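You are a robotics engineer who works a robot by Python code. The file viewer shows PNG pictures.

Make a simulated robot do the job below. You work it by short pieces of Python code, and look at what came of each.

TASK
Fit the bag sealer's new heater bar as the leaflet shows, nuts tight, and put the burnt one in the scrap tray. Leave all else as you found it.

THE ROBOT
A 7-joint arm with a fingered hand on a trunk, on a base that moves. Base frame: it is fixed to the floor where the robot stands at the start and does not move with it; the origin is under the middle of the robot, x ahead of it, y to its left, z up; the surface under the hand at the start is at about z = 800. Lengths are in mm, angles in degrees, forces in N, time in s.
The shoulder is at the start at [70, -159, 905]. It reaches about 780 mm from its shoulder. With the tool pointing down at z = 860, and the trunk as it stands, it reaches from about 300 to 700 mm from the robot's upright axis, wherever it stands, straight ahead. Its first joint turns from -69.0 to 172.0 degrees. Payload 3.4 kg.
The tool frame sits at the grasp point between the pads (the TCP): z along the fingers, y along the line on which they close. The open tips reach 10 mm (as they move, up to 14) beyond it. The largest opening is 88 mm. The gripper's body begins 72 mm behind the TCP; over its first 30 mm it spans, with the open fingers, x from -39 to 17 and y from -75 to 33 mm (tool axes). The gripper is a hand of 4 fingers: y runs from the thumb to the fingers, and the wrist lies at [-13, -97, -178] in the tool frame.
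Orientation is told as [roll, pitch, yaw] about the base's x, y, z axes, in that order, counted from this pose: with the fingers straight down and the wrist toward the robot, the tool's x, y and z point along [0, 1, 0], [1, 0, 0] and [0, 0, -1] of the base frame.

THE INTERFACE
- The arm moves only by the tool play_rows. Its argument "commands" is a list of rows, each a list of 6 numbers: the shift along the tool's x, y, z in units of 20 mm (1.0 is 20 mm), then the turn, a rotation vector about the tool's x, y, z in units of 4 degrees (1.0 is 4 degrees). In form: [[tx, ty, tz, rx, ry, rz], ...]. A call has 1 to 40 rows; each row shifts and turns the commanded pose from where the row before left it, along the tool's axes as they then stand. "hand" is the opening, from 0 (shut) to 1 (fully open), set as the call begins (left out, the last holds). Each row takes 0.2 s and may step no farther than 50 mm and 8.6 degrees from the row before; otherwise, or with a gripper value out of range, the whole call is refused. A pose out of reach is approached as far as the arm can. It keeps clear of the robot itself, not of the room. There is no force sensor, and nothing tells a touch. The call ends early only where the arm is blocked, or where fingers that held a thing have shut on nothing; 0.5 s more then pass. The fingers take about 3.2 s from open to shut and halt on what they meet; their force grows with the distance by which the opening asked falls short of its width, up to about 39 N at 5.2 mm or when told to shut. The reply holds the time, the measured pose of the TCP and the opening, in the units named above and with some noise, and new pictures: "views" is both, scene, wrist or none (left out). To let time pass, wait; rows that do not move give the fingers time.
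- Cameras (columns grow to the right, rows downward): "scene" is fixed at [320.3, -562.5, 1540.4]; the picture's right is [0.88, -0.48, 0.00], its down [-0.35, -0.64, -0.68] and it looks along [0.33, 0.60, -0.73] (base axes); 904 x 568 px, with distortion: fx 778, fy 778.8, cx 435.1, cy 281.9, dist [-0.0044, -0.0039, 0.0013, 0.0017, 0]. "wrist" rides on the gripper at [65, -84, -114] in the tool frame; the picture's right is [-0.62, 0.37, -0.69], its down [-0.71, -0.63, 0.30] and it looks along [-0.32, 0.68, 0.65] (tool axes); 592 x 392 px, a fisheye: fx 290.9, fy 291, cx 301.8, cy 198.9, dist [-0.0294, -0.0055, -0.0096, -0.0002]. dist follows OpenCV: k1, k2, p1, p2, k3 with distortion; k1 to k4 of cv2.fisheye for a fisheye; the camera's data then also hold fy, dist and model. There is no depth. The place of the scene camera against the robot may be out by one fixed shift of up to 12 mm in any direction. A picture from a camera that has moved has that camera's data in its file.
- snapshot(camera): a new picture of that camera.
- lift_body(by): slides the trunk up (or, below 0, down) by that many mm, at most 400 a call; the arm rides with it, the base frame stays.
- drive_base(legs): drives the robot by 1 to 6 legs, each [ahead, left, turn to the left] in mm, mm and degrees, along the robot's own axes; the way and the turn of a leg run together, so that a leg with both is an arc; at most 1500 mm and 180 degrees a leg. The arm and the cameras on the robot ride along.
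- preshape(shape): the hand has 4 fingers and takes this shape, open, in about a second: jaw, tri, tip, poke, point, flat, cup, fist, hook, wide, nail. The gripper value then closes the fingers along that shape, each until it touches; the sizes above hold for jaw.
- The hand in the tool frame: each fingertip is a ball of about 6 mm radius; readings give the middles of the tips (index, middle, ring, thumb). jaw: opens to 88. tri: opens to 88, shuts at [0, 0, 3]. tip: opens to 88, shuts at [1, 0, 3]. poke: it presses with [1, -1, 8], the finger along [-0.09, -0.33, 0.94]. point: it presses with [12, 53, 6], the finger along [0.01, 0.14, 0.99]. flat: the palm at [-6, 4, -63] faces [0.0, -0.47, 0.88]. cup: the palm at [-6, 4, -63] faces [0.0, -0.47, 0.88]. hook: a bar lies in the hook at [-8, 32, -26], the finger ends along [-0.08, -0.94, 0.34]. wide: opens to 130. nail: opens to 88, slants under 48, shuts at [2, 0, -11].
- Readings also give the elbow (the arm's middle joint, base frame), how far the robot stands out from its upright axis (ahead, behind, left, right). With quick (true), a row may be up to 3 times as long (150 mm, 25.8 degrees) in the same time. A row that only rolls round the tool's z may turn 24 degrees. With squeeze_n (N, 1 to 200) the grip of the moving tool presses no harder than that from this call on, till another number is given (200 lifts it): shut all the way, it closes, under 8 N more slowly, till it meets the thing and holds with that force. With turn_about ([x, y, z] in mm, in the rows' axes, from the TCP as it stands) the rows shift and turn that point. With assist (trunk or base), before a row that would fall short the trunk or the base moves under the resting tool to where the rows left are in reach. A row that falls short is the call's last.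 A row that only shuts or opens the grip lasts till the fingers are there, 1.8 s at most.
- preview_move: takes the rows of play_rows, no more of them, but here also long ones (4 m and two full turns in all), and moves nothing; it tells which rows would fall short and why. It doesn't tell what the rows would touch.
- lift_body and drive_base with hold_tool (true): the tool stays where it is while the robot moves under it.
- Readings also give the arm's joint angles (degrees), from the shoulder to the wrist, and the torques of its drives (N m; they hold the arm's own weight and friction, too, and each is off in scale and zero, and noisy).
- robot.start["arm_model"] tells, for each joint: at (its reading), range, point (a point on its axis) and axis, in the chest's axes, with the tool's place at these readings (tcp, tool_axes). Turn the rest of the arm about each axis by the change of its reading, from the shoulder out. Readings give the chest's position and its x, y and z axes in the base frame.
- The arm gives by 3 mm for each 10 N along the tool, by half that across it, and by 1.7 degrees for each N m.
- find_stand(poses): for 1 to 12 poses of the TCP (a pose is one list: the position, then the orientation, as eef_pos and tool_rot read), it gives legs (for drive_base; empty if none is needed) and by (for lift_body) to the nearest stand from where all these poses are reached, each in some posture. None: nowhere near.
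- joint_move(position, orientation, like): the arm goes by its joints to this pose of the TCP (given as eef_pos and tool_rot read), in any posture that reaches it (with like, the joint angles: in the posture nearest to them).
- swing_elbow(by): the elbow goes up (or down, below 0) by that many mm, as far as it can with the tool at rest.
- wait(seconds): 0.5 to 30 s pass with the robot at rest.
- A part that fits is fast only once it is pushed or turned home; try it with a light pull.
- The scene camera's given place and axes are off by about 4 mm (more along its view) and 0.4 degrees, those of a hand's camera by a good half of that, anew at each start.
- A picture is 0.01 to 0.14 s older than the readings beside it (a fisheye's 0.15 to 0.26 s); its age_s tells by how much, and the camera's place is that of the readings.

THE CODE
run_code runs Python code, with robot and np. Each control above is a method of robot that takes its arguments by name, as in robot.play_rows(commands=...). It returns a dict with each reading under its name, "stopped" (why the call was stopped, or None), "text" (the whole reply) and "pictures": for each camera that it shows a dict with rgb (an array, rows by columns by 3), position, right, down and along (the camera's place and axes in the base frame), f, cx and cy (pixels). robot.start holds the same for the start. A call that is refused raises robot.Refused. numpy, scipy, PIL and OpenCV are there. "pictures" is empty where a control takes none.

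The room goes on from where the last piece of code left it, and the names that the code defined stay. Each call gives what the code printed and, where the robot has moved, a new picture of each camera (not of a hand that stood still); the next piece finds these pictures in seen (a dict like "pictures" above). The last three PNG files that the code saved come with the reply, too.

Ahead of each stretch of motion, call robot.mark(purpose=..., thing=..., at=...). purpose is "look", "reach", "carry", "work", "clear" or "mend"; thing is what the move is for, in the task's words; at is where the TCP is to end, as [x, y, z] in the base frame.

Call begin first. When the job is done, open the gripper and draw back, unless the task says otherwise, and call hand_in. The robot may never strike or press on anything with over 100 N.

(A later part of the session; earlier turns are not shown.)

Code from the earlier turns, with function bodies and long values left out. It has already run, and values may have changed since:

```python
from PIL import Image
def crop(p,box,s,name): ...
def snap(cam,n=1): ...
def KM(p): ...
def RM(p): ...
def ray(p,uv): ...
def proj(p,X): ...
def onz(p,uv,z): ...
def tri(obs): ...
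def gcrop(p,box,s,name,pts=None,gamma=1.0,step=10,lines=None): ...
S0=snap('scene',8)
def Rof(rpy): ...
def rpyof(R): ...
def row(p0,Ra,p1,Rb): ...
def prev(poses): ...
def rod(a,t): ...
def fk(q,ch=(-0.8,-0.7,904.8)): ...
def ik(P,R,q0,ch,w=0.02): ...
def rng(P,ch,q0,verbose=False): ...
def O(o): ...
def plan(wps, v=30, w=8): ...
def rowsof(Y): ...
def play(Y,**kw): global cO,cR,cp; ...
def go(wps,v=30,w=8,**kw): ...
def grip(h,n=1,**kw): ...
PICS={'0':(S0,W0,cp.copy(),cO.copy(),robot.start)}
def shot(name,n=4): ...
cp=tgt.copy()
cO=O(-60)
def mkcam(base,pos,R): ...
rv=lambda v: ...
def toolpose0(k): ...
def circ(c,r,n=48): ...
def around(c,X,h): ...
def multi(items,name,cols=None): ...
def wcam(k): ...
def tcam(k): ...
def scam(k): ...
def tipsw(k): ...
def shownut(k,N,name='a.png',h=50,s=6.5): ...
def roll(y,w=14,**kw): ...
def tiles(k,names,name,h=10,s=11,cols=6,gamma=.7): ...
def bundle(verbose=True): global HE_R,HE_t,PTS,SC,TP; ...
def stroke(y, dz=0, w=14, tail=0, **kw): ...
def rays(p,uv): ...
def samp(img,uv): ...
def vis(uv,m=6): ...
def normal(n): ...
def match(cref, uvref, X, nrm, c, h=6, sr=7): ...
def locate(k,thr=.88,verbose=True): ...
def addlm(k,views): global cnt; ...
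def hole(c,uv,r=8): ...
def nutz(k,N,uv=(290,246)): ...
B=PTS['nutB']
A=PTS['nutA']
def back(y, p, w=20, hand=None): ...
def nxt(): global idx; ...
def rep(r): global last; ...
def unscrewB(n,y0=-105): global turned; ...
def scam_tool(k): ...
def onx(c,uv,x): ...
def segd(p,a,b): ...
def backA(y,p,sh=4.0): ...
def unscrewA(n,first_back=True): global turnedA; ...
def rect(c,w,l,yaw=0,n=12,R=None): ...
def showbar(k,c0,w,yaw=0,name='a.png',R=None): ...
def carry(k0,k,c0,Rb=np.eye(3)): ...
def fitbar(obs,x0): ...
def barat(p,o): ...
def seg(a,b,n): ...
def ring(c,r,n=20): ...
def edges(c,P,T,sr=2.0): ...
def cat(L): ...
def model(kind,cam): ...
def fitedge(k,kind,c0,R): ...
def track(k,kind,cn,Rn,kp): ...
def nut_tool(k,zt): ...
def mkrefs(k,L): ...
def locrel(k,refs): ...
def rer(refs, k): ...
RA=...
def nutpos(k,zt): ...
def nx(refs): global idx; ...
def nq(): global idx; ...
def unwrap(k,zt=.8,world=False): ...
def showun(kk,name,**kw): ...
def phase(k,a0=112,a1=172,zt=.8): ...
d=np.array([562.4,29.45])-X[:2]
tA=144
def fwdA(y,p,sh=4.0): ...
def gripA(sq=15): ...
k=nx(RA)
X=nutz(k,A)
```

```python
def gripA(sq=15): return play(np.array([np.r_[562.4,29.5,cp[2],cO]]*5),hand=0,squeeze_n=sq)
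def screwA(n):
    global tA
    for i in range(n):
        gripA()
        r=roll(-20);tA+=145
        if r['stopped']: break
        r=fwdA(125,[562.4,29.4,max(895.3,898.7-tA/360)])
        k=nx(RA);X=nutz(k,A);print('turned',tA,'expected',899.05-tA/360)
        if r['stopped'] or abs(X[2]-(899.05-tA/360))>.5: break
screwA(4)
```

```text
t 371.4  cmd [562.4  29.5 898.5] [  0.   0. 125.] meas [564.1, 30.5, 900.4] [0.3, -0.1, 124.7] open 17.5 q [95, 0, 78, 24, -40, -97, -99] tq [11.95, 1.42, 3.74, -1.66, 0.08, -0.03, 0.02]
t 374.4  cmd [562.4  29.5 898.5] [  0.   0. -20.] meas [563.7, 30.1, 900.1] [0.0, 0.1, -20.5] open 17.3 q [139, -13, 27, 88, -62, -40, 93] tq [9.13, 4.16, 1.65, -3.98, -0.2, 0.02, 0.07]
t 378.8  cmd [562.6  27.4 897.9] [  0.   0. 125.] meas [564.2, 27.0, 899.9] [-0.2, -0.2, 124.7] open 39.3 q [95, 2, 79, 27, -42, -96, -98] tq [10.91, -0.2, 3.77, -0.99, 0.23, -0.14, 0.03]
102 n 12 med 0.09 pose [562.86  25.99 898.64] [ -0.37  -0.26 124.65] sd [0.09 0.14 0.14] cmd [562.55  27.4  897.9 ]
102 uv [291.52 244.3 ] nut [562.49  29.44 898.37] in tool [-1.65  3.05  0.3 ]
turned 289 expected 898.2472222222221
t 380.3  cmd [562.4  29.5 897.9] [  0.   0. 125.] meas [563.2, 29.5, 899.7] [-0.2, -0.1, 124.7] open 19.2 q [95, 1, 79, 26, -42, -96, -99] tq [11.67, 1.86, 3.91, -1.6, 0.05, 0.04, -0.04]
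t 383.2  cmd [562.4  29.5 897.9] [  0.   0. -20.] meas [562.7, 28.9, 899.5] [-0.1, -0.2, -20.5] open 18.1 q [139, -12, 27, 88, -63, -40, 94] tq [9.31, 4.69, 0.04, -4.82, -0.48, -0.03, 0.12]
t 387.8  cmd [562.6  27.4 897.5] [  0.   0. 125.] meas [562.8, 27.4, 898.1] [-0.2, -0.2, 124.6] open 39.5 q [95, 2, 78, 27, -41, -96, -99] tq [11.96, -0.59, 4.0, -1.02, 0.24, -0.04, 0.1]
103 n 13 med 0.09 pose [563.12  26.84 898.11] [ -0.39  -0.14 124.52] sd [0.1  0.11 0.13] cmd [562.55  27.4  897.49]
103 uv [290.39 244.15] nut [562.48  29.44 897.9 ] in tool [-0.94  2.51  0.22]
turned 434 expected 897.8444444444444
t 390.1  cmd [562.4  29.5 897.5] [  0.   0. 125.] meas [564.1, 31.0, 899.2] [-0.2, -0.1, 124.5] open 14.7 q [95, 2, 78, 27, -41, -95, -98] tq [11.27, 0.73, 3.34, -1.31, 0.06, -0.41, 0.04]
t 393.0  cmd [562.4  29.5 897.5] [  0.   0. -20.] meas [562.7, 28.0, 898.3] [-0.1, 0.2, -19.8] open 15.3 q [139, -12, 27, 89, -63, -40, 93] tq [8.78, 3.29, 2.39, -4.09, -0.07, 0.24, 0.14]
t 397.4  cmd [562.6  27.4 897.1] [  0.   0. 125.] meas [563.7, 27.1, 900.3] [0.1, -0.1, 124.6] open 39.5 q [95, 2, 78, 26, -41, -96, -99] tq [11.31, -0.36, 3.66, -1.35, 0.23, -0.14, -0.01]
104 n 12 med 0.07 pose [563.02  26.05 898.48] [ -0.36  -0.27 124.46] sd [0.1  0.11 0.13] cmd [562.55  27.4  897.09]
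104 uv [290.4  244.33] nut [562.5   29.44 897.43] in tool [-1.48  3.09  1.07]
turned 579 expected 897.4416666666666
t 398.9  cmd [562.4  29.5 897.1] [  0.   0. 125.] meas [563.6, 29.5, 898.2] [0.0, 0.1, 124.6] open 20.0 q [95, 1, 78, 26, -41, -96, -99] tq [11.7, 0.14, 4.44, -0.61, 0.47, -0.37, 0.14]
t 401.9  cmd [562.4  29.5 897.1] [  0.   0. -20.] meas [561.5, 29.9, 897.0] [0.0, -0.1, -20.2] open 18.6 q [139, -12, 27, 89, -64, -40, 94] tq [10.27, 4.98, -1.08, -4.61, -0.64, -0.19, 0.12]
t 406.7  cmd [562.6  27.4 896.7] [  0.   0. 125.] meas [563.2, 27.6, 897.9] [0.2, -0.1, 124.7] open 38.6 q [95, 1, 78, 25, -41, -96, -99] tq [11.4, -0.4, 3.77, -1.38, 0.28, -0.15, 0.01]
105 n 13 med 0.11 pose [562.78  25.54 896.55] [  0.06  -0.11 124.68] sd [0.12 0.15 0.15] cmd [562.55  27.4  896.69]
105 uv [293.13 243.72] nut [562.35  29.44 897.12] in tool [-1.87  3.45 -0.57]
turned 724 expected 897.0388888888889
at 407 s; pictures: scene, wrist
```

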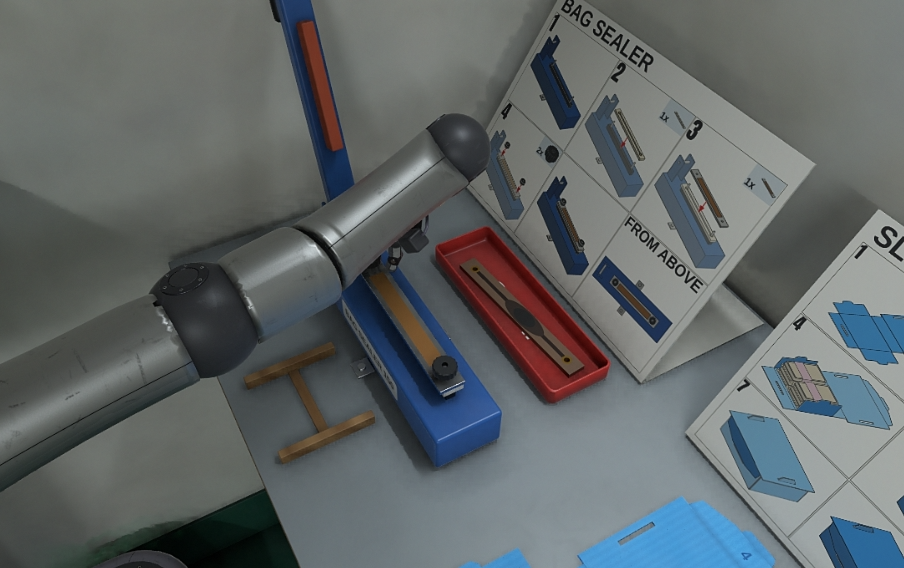

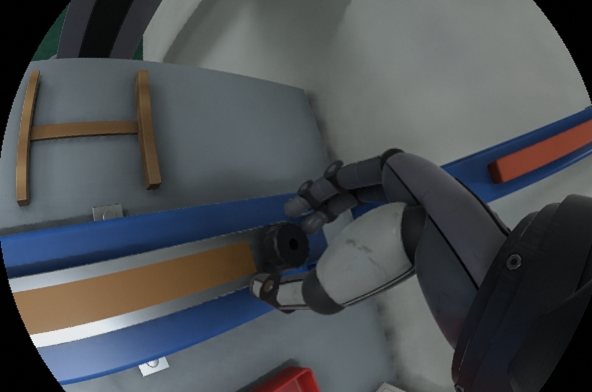

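```python
screwA(5)
```

```text
t 408.3  cmd [562.4  29.5 896.7] [  0.   0. 125.] meas [562.6, 29.5, 897.7] [0.2, 0.0, 124.7] open 19.4 q [95, 1, 78, 25, -41, -96, -99] tq [12.12, -0.21, 4.25, -1.36, 0.33, -0.02, 0.07]
t 411.2  cmd [562.4  29.5 896.7] [  0.   0. -20.] meas [562.9, 30.2, 897.2] [0.0, 0.1, -20.6] open 17.7 q [139, -12, 28, 88, -64, -40, 94] tq [10.21, 5.25, -0.4, -5.43, -0.68, -0.12, 0.15]
t 415.6  cmd [562.6  27.4 896.3] [  0.   0. 125.] meas [564.9, 26.2, 898.0] [-0.2, -0.2, 124.9] open 39.2 q [95, 2, 80, 26, -42, -96, -99] tq [11.46, -0.48, 3.7, -1.45, 0.26, -0.16, 0.06]
106 n 13 med 0.1 pose [563.24  26.07 897.83] [ -0.42  -0.14 124.74] sd [0.1  0.11 0.12] cmd [562.55  27.4  896.29]
106 uv [290.08 243.62] nut [562.28  29.44 896.72] in tool [-1.12  3.31  1.12]
turned 869 expected 896.6361111111111
t 417.2  cmd [562.4  29.5 896.3] [  0.   0. 125.] meas [564.5, 31.0, 899.1] [-0.1, -0.1, 124.9] open 18.7 q [95, 1, 80, 26, -42, -96, -99] tq [11.59, -0.08, 4.27, -1.03, 0.31, -0.13, 0.08]
t 420.2  cmd [562.4  29.5 896.3] [  0.   0. -20.] meas [562.3, 28.3, 897.9] [0.1, -0.1, -20.3] open 17.1 q [138, -12, 28, 89, -65, -40, 95] tq [10.02, 4.32, 0.97, -4.52, -0.44, -0.02, 0.19]
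t 424.5  cmd [562.6  27.4 895.9] [  0.   0. 125.] meas [564.8, 27.5, 897.3] [-0.2, -0.1, 124.9] open 39.8 q [94, 1, 80, 26, -42, -96, -99] tq [11.18, -0.28, 3.68, -1.16, 0.23, -0.17, 0.02]
107 n 13 med 0.11 pose [563.57  26.   896.67] [ -0.28  -0.19 124.17] sd [0.11 0.13 0.13] cmd [562.55  27.4  895.88]
107 uv [291.28 243.15] nut [562.58  29.44 896.51] in tool [-1.11  3.4   0.18]
turned 1014 expected 896.2333333333332
t 426.1  cmd [562.4  29.5 895.9] [  0.   0. 125.] meas [562.8, 29.8, 896.2] [0.1, 0.0, 124.8] open 19.5 q [94, 1, 80, 26, -42, -96, -99] tq [11.85, 0.92, 4.04, -1.38, 0.14, -0.04, 0.01]
t 429.0  cmd [562.4  29.5 895.9] [  0.   0. -20.] meas [562.5, 29.9, 896.4] [-0.2, -0.2, -20.3] open 18.0 q [138, -12, 28, 88, -65, -41, 95] tq [10.48, 4.19, 1.6, -5.1, -0.44, 0.11, 0.18]
t 433.5  cmd [562.6  27.4 895.5] [  0.   0. 125.] meas [565.3, 27.3, 897.6] [0.2, -0.2, 124.7] open 39.0 q [95, 1, 78, 25, -41, -96, -99] tq [11.39, -0.49, 3.61, -1.3, 0.23, -0.19, 0.05]
108 n 13 med 0.12 pose [563.16  25.42 896.99] [ -0.11  -0.16 124.69] sd [0.1  0.11 0.13] cmd [562.55  27.4  895.48]
108 uv [291.05 244.09] nut [562.61  29.43 895.83] in tool [-1.83  3.61  1.17]
turned 1159 expected 895.8305555555555
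t 435.0  cmd [562.4  29.5 895.5] [  0.   0. 125.] meas [563.4, 31.2, 895.9] [0.3, -0.1, 124.6] open 19.0 q [95, 0, 78, 24, -41, -97, -99] tq [11.93, 1.15, 3.96, -1.1, 0.17, -0.23, 0.11]
t 437.9  cmd [562.4  29.5 895.5] [  0.   0. -20.] meas [561.6, 28.1, 897.1] [0.0, 0.1, -20.2] open 17.8 q [138, -12, 28, 89, -64, -40, 94] tq [9.06, 3.8, 2.06, -4.95, -0.28, 0.29, 0.21]
t 442.5  cmd [562.6  27.4 895.3] [  0.   0. 125.] meas [563.7, 26.6, 895.8] [0.3, 0.0, 124.8] open 39.4 q [95, 1, 78, 24, -41, -97, -100] tq [11.17, -0.5, 3.42, -1.23, 0.24, -0.19, 0.03]
109 n 12 med 0.09 pose [563.22  25.47 895.7 ] [  0.06  -0.08 124.77] sd [0.11 0.11 0.12] cmd [562.55  27.4  895.3 ]
109 uv [292.23 243.38] nut [562.47  29.43 895.62] in tool [-1.64  3.68  0.08]
turned 1304 expected 895.4277777777777
t 444.0  cmd [562.4  29.5 895.3] [  0.   0. 125.] meas [565.1, 30.4, 896.1] [0.5, -0.2, 124.7] open 21.4 q [95, 0, 78, 23, -41, -97, -100] tq [11.44, 0.84, 3.75, -1.34, 0.09, -0.06, 0.0]
t 447.0  cmd [562.4  29.5 895.3] [  0.   0. -20.] meas [562.6, 28.8, 895.5] [-0.2, -0.2, -20.1] open 18.1 q [138, -12, 28, 89, -65, -40, 95] tq [9.29, 4.15, 0.96, -4.28, -0.45, -0.06, 0.12]
t 451.7  cmd [562.6  27.4 895.3] [  0.   0. 125.] meas [564.2, 27.2, 896.4] [0.0, 0.0, 124.9] open 39.8 q [95, 1, 78, 25, -41, -96, -100] tq [11.45, -0.12, 4.3, -1.18, 0.36, -0.11, 0.07]
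110 n 13 med 0.11 pose [563.76  26.77 895.51] [ -0.16   0.07 124.7 ] sd [0.09 0.1  0.12] cmd [562.55  27.4  895.3 ]
110 uv [289.88 243.08] nut [562.48  29.43 895.08] in tool [-0.46  2.92  0.43]
turned 1449 expected 895.025
at 452 s; pictures: scene, wrist
```

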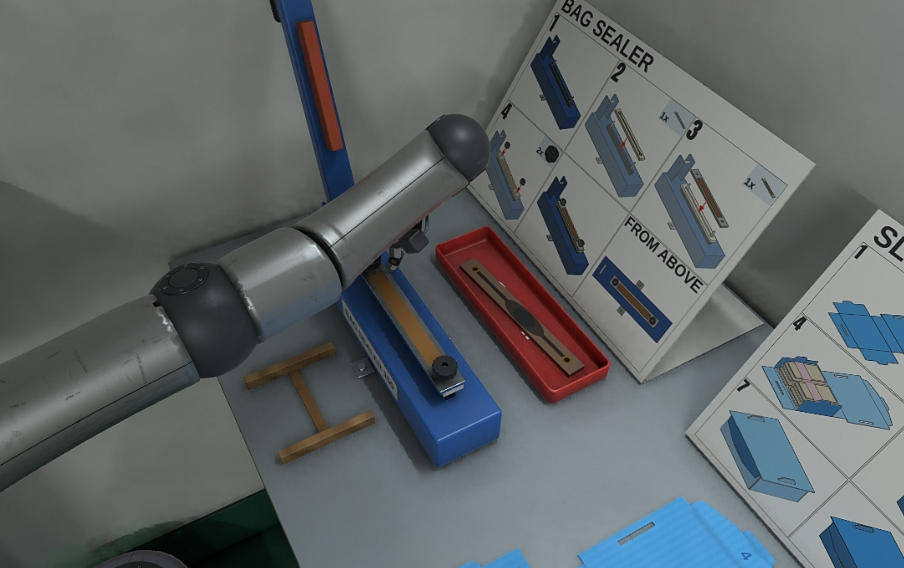

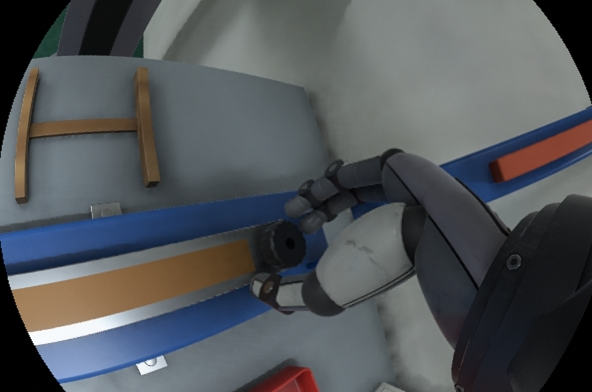

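```python
ks=[]
gripA(25)
r=roll(55,w=7);nq()
assert not r['stopped'] and r['opening']>10
roll(-5,w=7,hand=0,squeeze_n=36);nq();shot(ks[-1],12)
roll(-16,w=6);nq();shot(ks[-1],12)
for kk in ks: phase(kk)
showun(ks,'a.png')
multi([(PICS[k][1],(250,205,325,285),8,dict(gamma=.5)) for k in ks[-2:]],'b.png')
```

```text
t 453.3  cmd [562.4  29.5 895.3] [  0.   0. 125.] meas [564.0, 30.7, 897.0] [0.1, -0.1, 124.8] open 18.8 q [95, 0, 78, 24, -41, -96, -100] tq [11.64, 0.02, 3.92, -1.49, 0.23, -0.22, 0.04]
t 456.6  cmd [562.4  29.5 895.3] [ 0.  0. 55.] meas [563.7, 28.7, 896.8] [0.1, 0.0, 55.0] open 15.7 q [115, 25, 58, 85, -60, -36, -9] tq [10.32, -1.36, 7.81, -1.8, 0.13, 0.37, 0.16]
     [[5.3, 15.1, 3.1], [-8.6, 13.1, 4.1], [-21.1, -4.4, -54.5], [-0.5, -16.1, 1.7]]
t 459.1  cmd [562.4  29.5 895.3] [ 0.  0. -5.] meas [562.0, 27.4, 895.7] [-0.1, -0.2, -4.9] open 11.6 q [139, -7, 28, 93, -71, -31, 85] tq [10.24, 3.02, 4.04, -5.25, -0.19, 0.54, 0.33]
     [[8.8, 13.7, 3.4], [-7.3, 12.5, 2.6], [-21.1, -4.4, -54.5], [-5.1, -13.3, 1.4]]
t 460.1  cmd [562.4  29.5 895.3] [  0.   0. -16.] meas [561.5, 27.4, 895.8] [-0.2, -0.1, -16.1] open 11.8 q [138, -10, 28, 90, -67, -38, 92] tq [10.33, 3.11, 4.48, -5.54, -0.31, 0.92, 0.54]
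     [[8.8, 13.7, 3.4], [-8.5, 12.6, 3.3], [-21.1, -4.4, -54.5], [-4.7, -14.8, 2.4]]
111 yaw 55.0 amp 0.06 res 0.12 phase in hand 9.6 in world 0.4 tq7 0.16
112 yaw -4.9 amp 0.22 res 0.13 phase in hand 10.9 in world 6.7 tq7 0.33
113 yaw -16.1 amp 0.24 res 0.21 phase in hand 17.1 in world 11.8 tq7 0.54
at 460 s; pictures: scene, wrist, a.png, b.png
```

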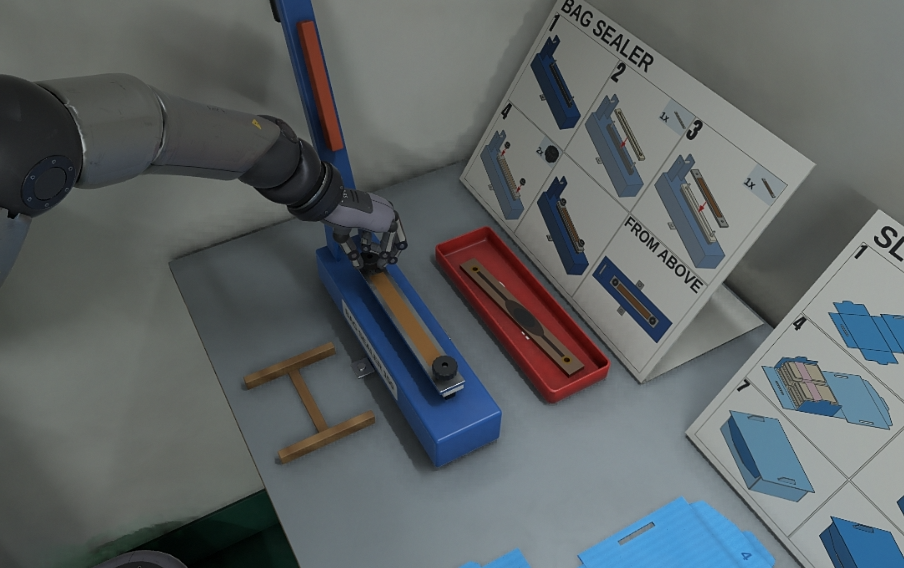

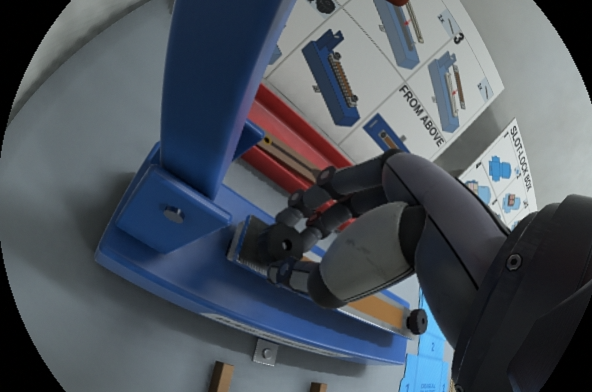

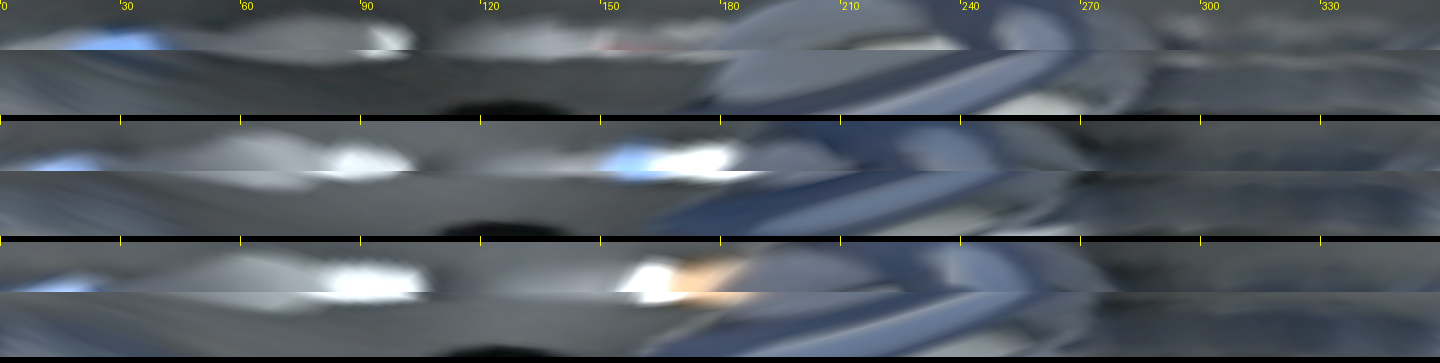

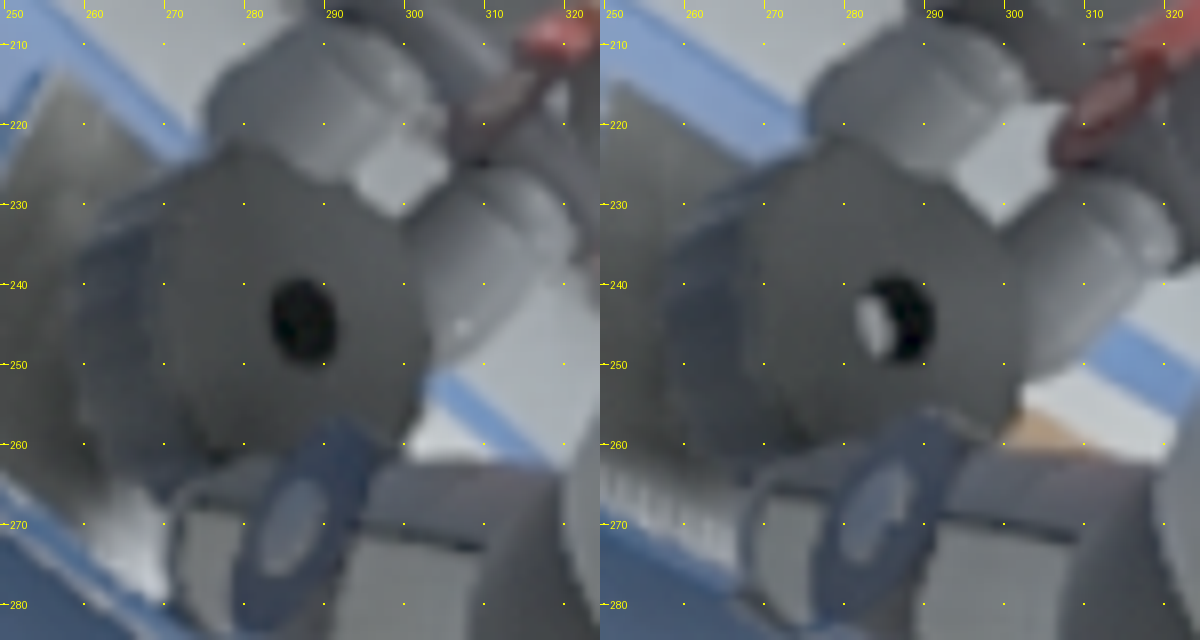

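```python
robot.mark(purpose='clear',thing='rear thumb nut',at=[445,10,1000])
grip(0.47)
go([([562,27,928],-14),([520,15,975],-6),([445,10,1000],0)],v=28,hand=0.7)
Sn=snap('scene',10);cs=dict(SC);cs['rgb']=Sn['rgb']
for nm,X in (('rear nut',A),('front nut',B),('rack',PTS['rack1']),('tab',PTS['tab2'])):
    u,sc=match(SC,proj(SC,X),X,normal('x'),cs,h=7,sr=3);print(nm,None if u is None else u-proj(SC,X),sc)
X=onz(SC,(441,246),821);u,sc=match(SC,(441,246),X,normal('x'),cs,h=7,sr=6);print('tray',onz(SC,u,821)-X)
multi([(S0,(220,190,630,520),2.2,dict(gamma=.7,step=1000)),(Sn,(220,190,630,520),2.2,dict(gamma=.7,step=1000))],'a.png')
multi([(S0,(340,235,480,410),5.5,dict(gamma=.7,step=1000)),(Sn,(340,235,480,410),5.5,dict(gamma=.7,step=1000))],'b.png')
Image.fromarray(np.clip(np.abs(Sn['rgb'].astype(int)-S0['rgb'])*4,0,255).astype(np.uint8)).save('c.png')
```

```text
t 462.1  cmd [562.4  29.5 895.3] [  0.   0. -16.] meas [563.8, 30.8, 895.7] [-0.2, 0.0, -16.4] open 41.7 q [138, -10, 28, 89, -67, -39, 92] tq [8.44, 3.34, 1.17, -4.06, -0.24, -0.03, 0.08]
t 464.2  cmd [ 445.   10. 1000.] [0. 0. 0.] meas [445.6, 12.0, 1001.8] [0.1, -0.1, -0.5] open 60.9 q [162, 11, 41, 118, -68, -42, 81] tq [6.0, 2.64, 3.17, -3.4, -0.18, -0.01, 0.01]
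rear nut [-0.  0.] 0.9902799
front nut [-0.01  0.04] 0.99692047
rack [-0.02 -0.01] 0.9992994
tab [-0. -0.] 0.9992191
tray [-3.76  0.19  0.  ]
at 464 s; pictures: scene, wrist, a.png, b.png, c.png
```

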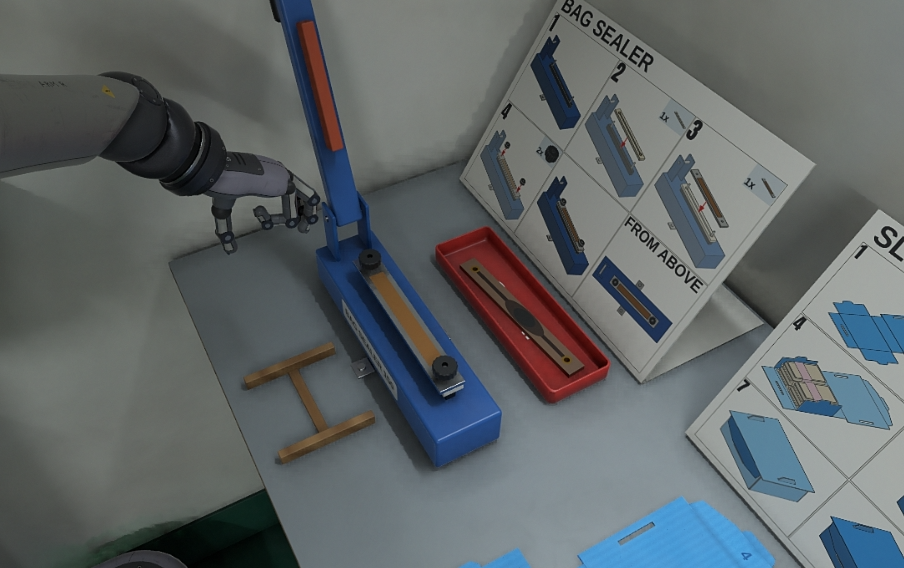

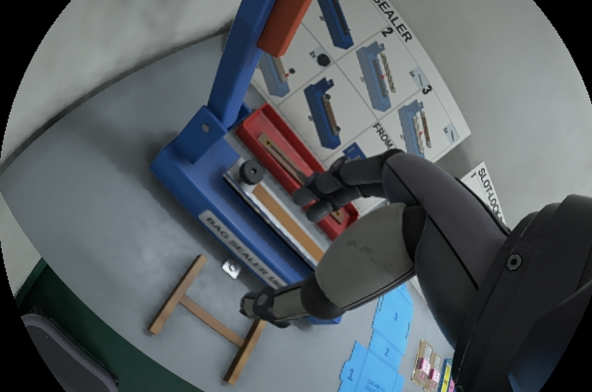

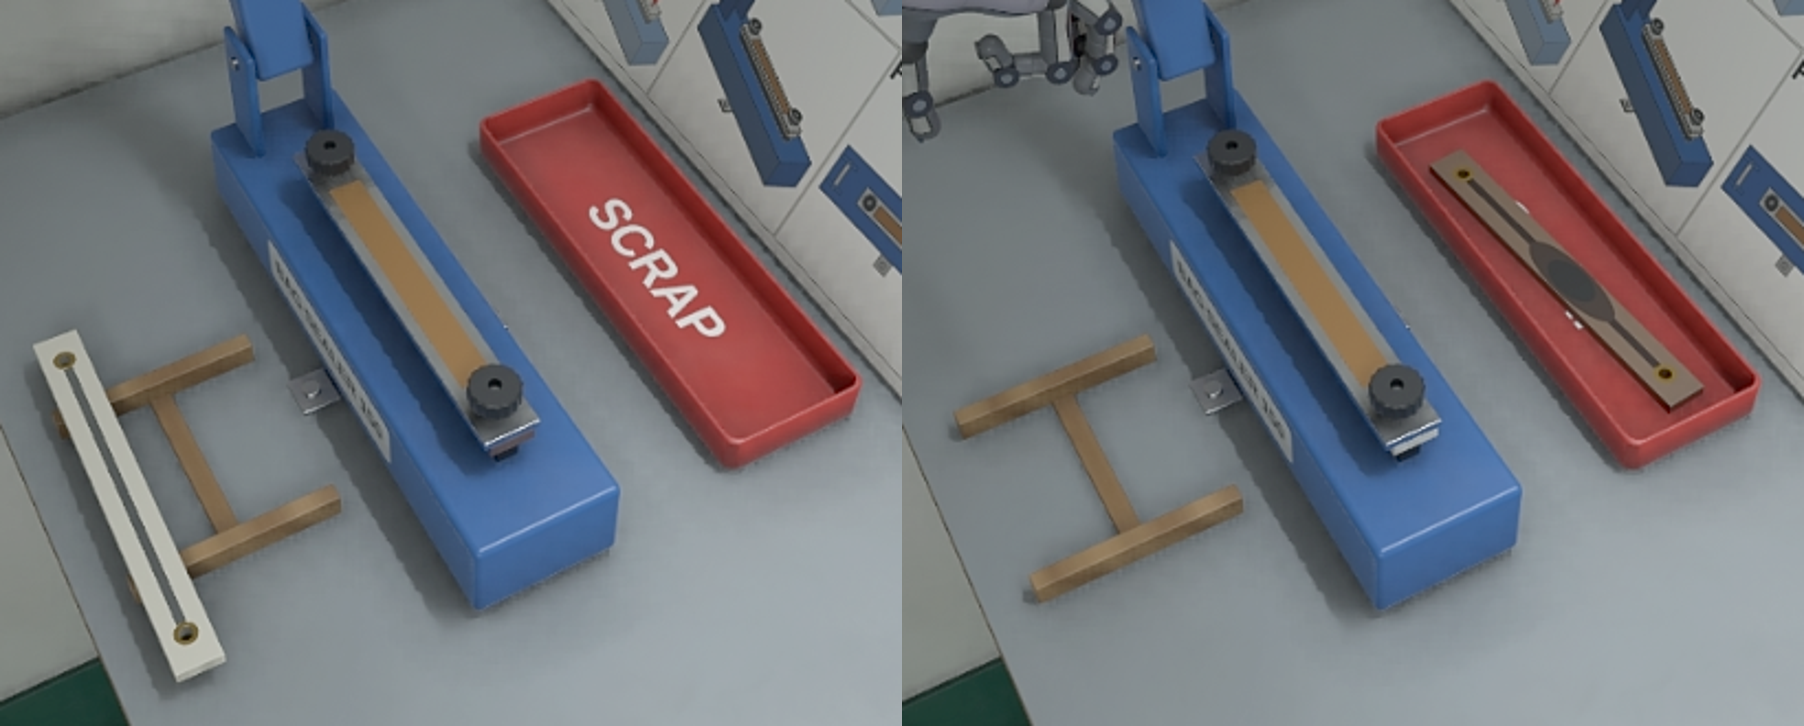

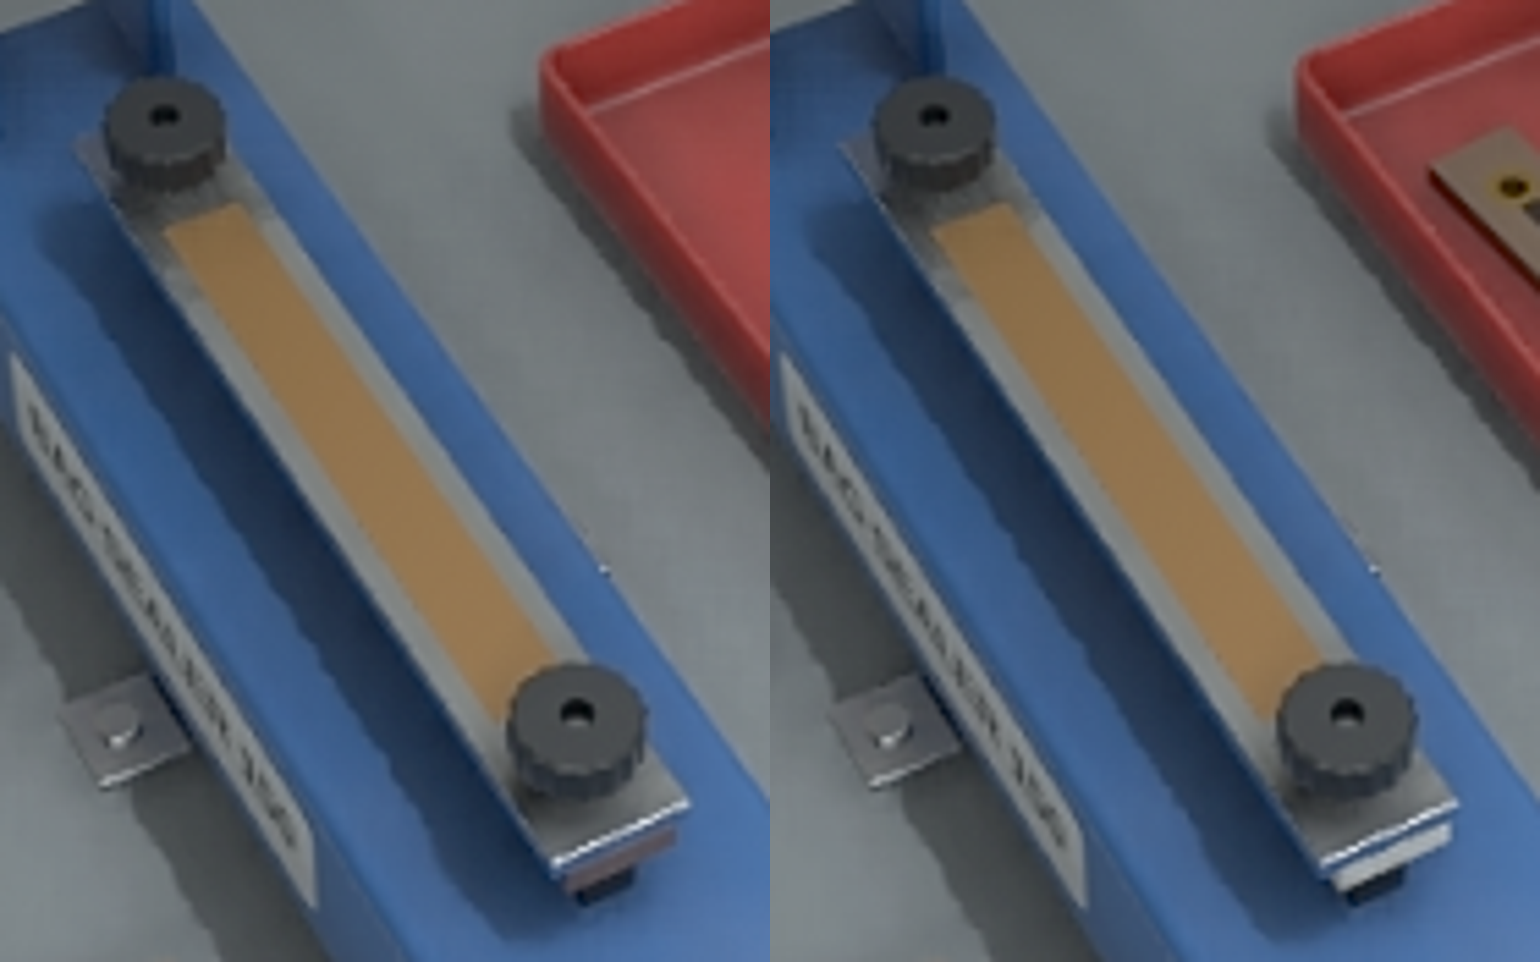

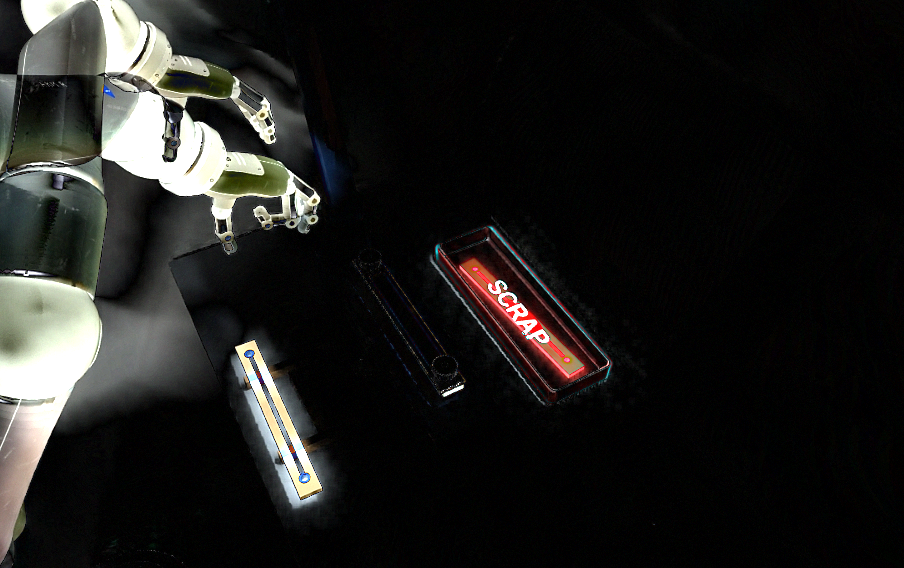

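Request:
hand_in()

```text
Handed in.
```

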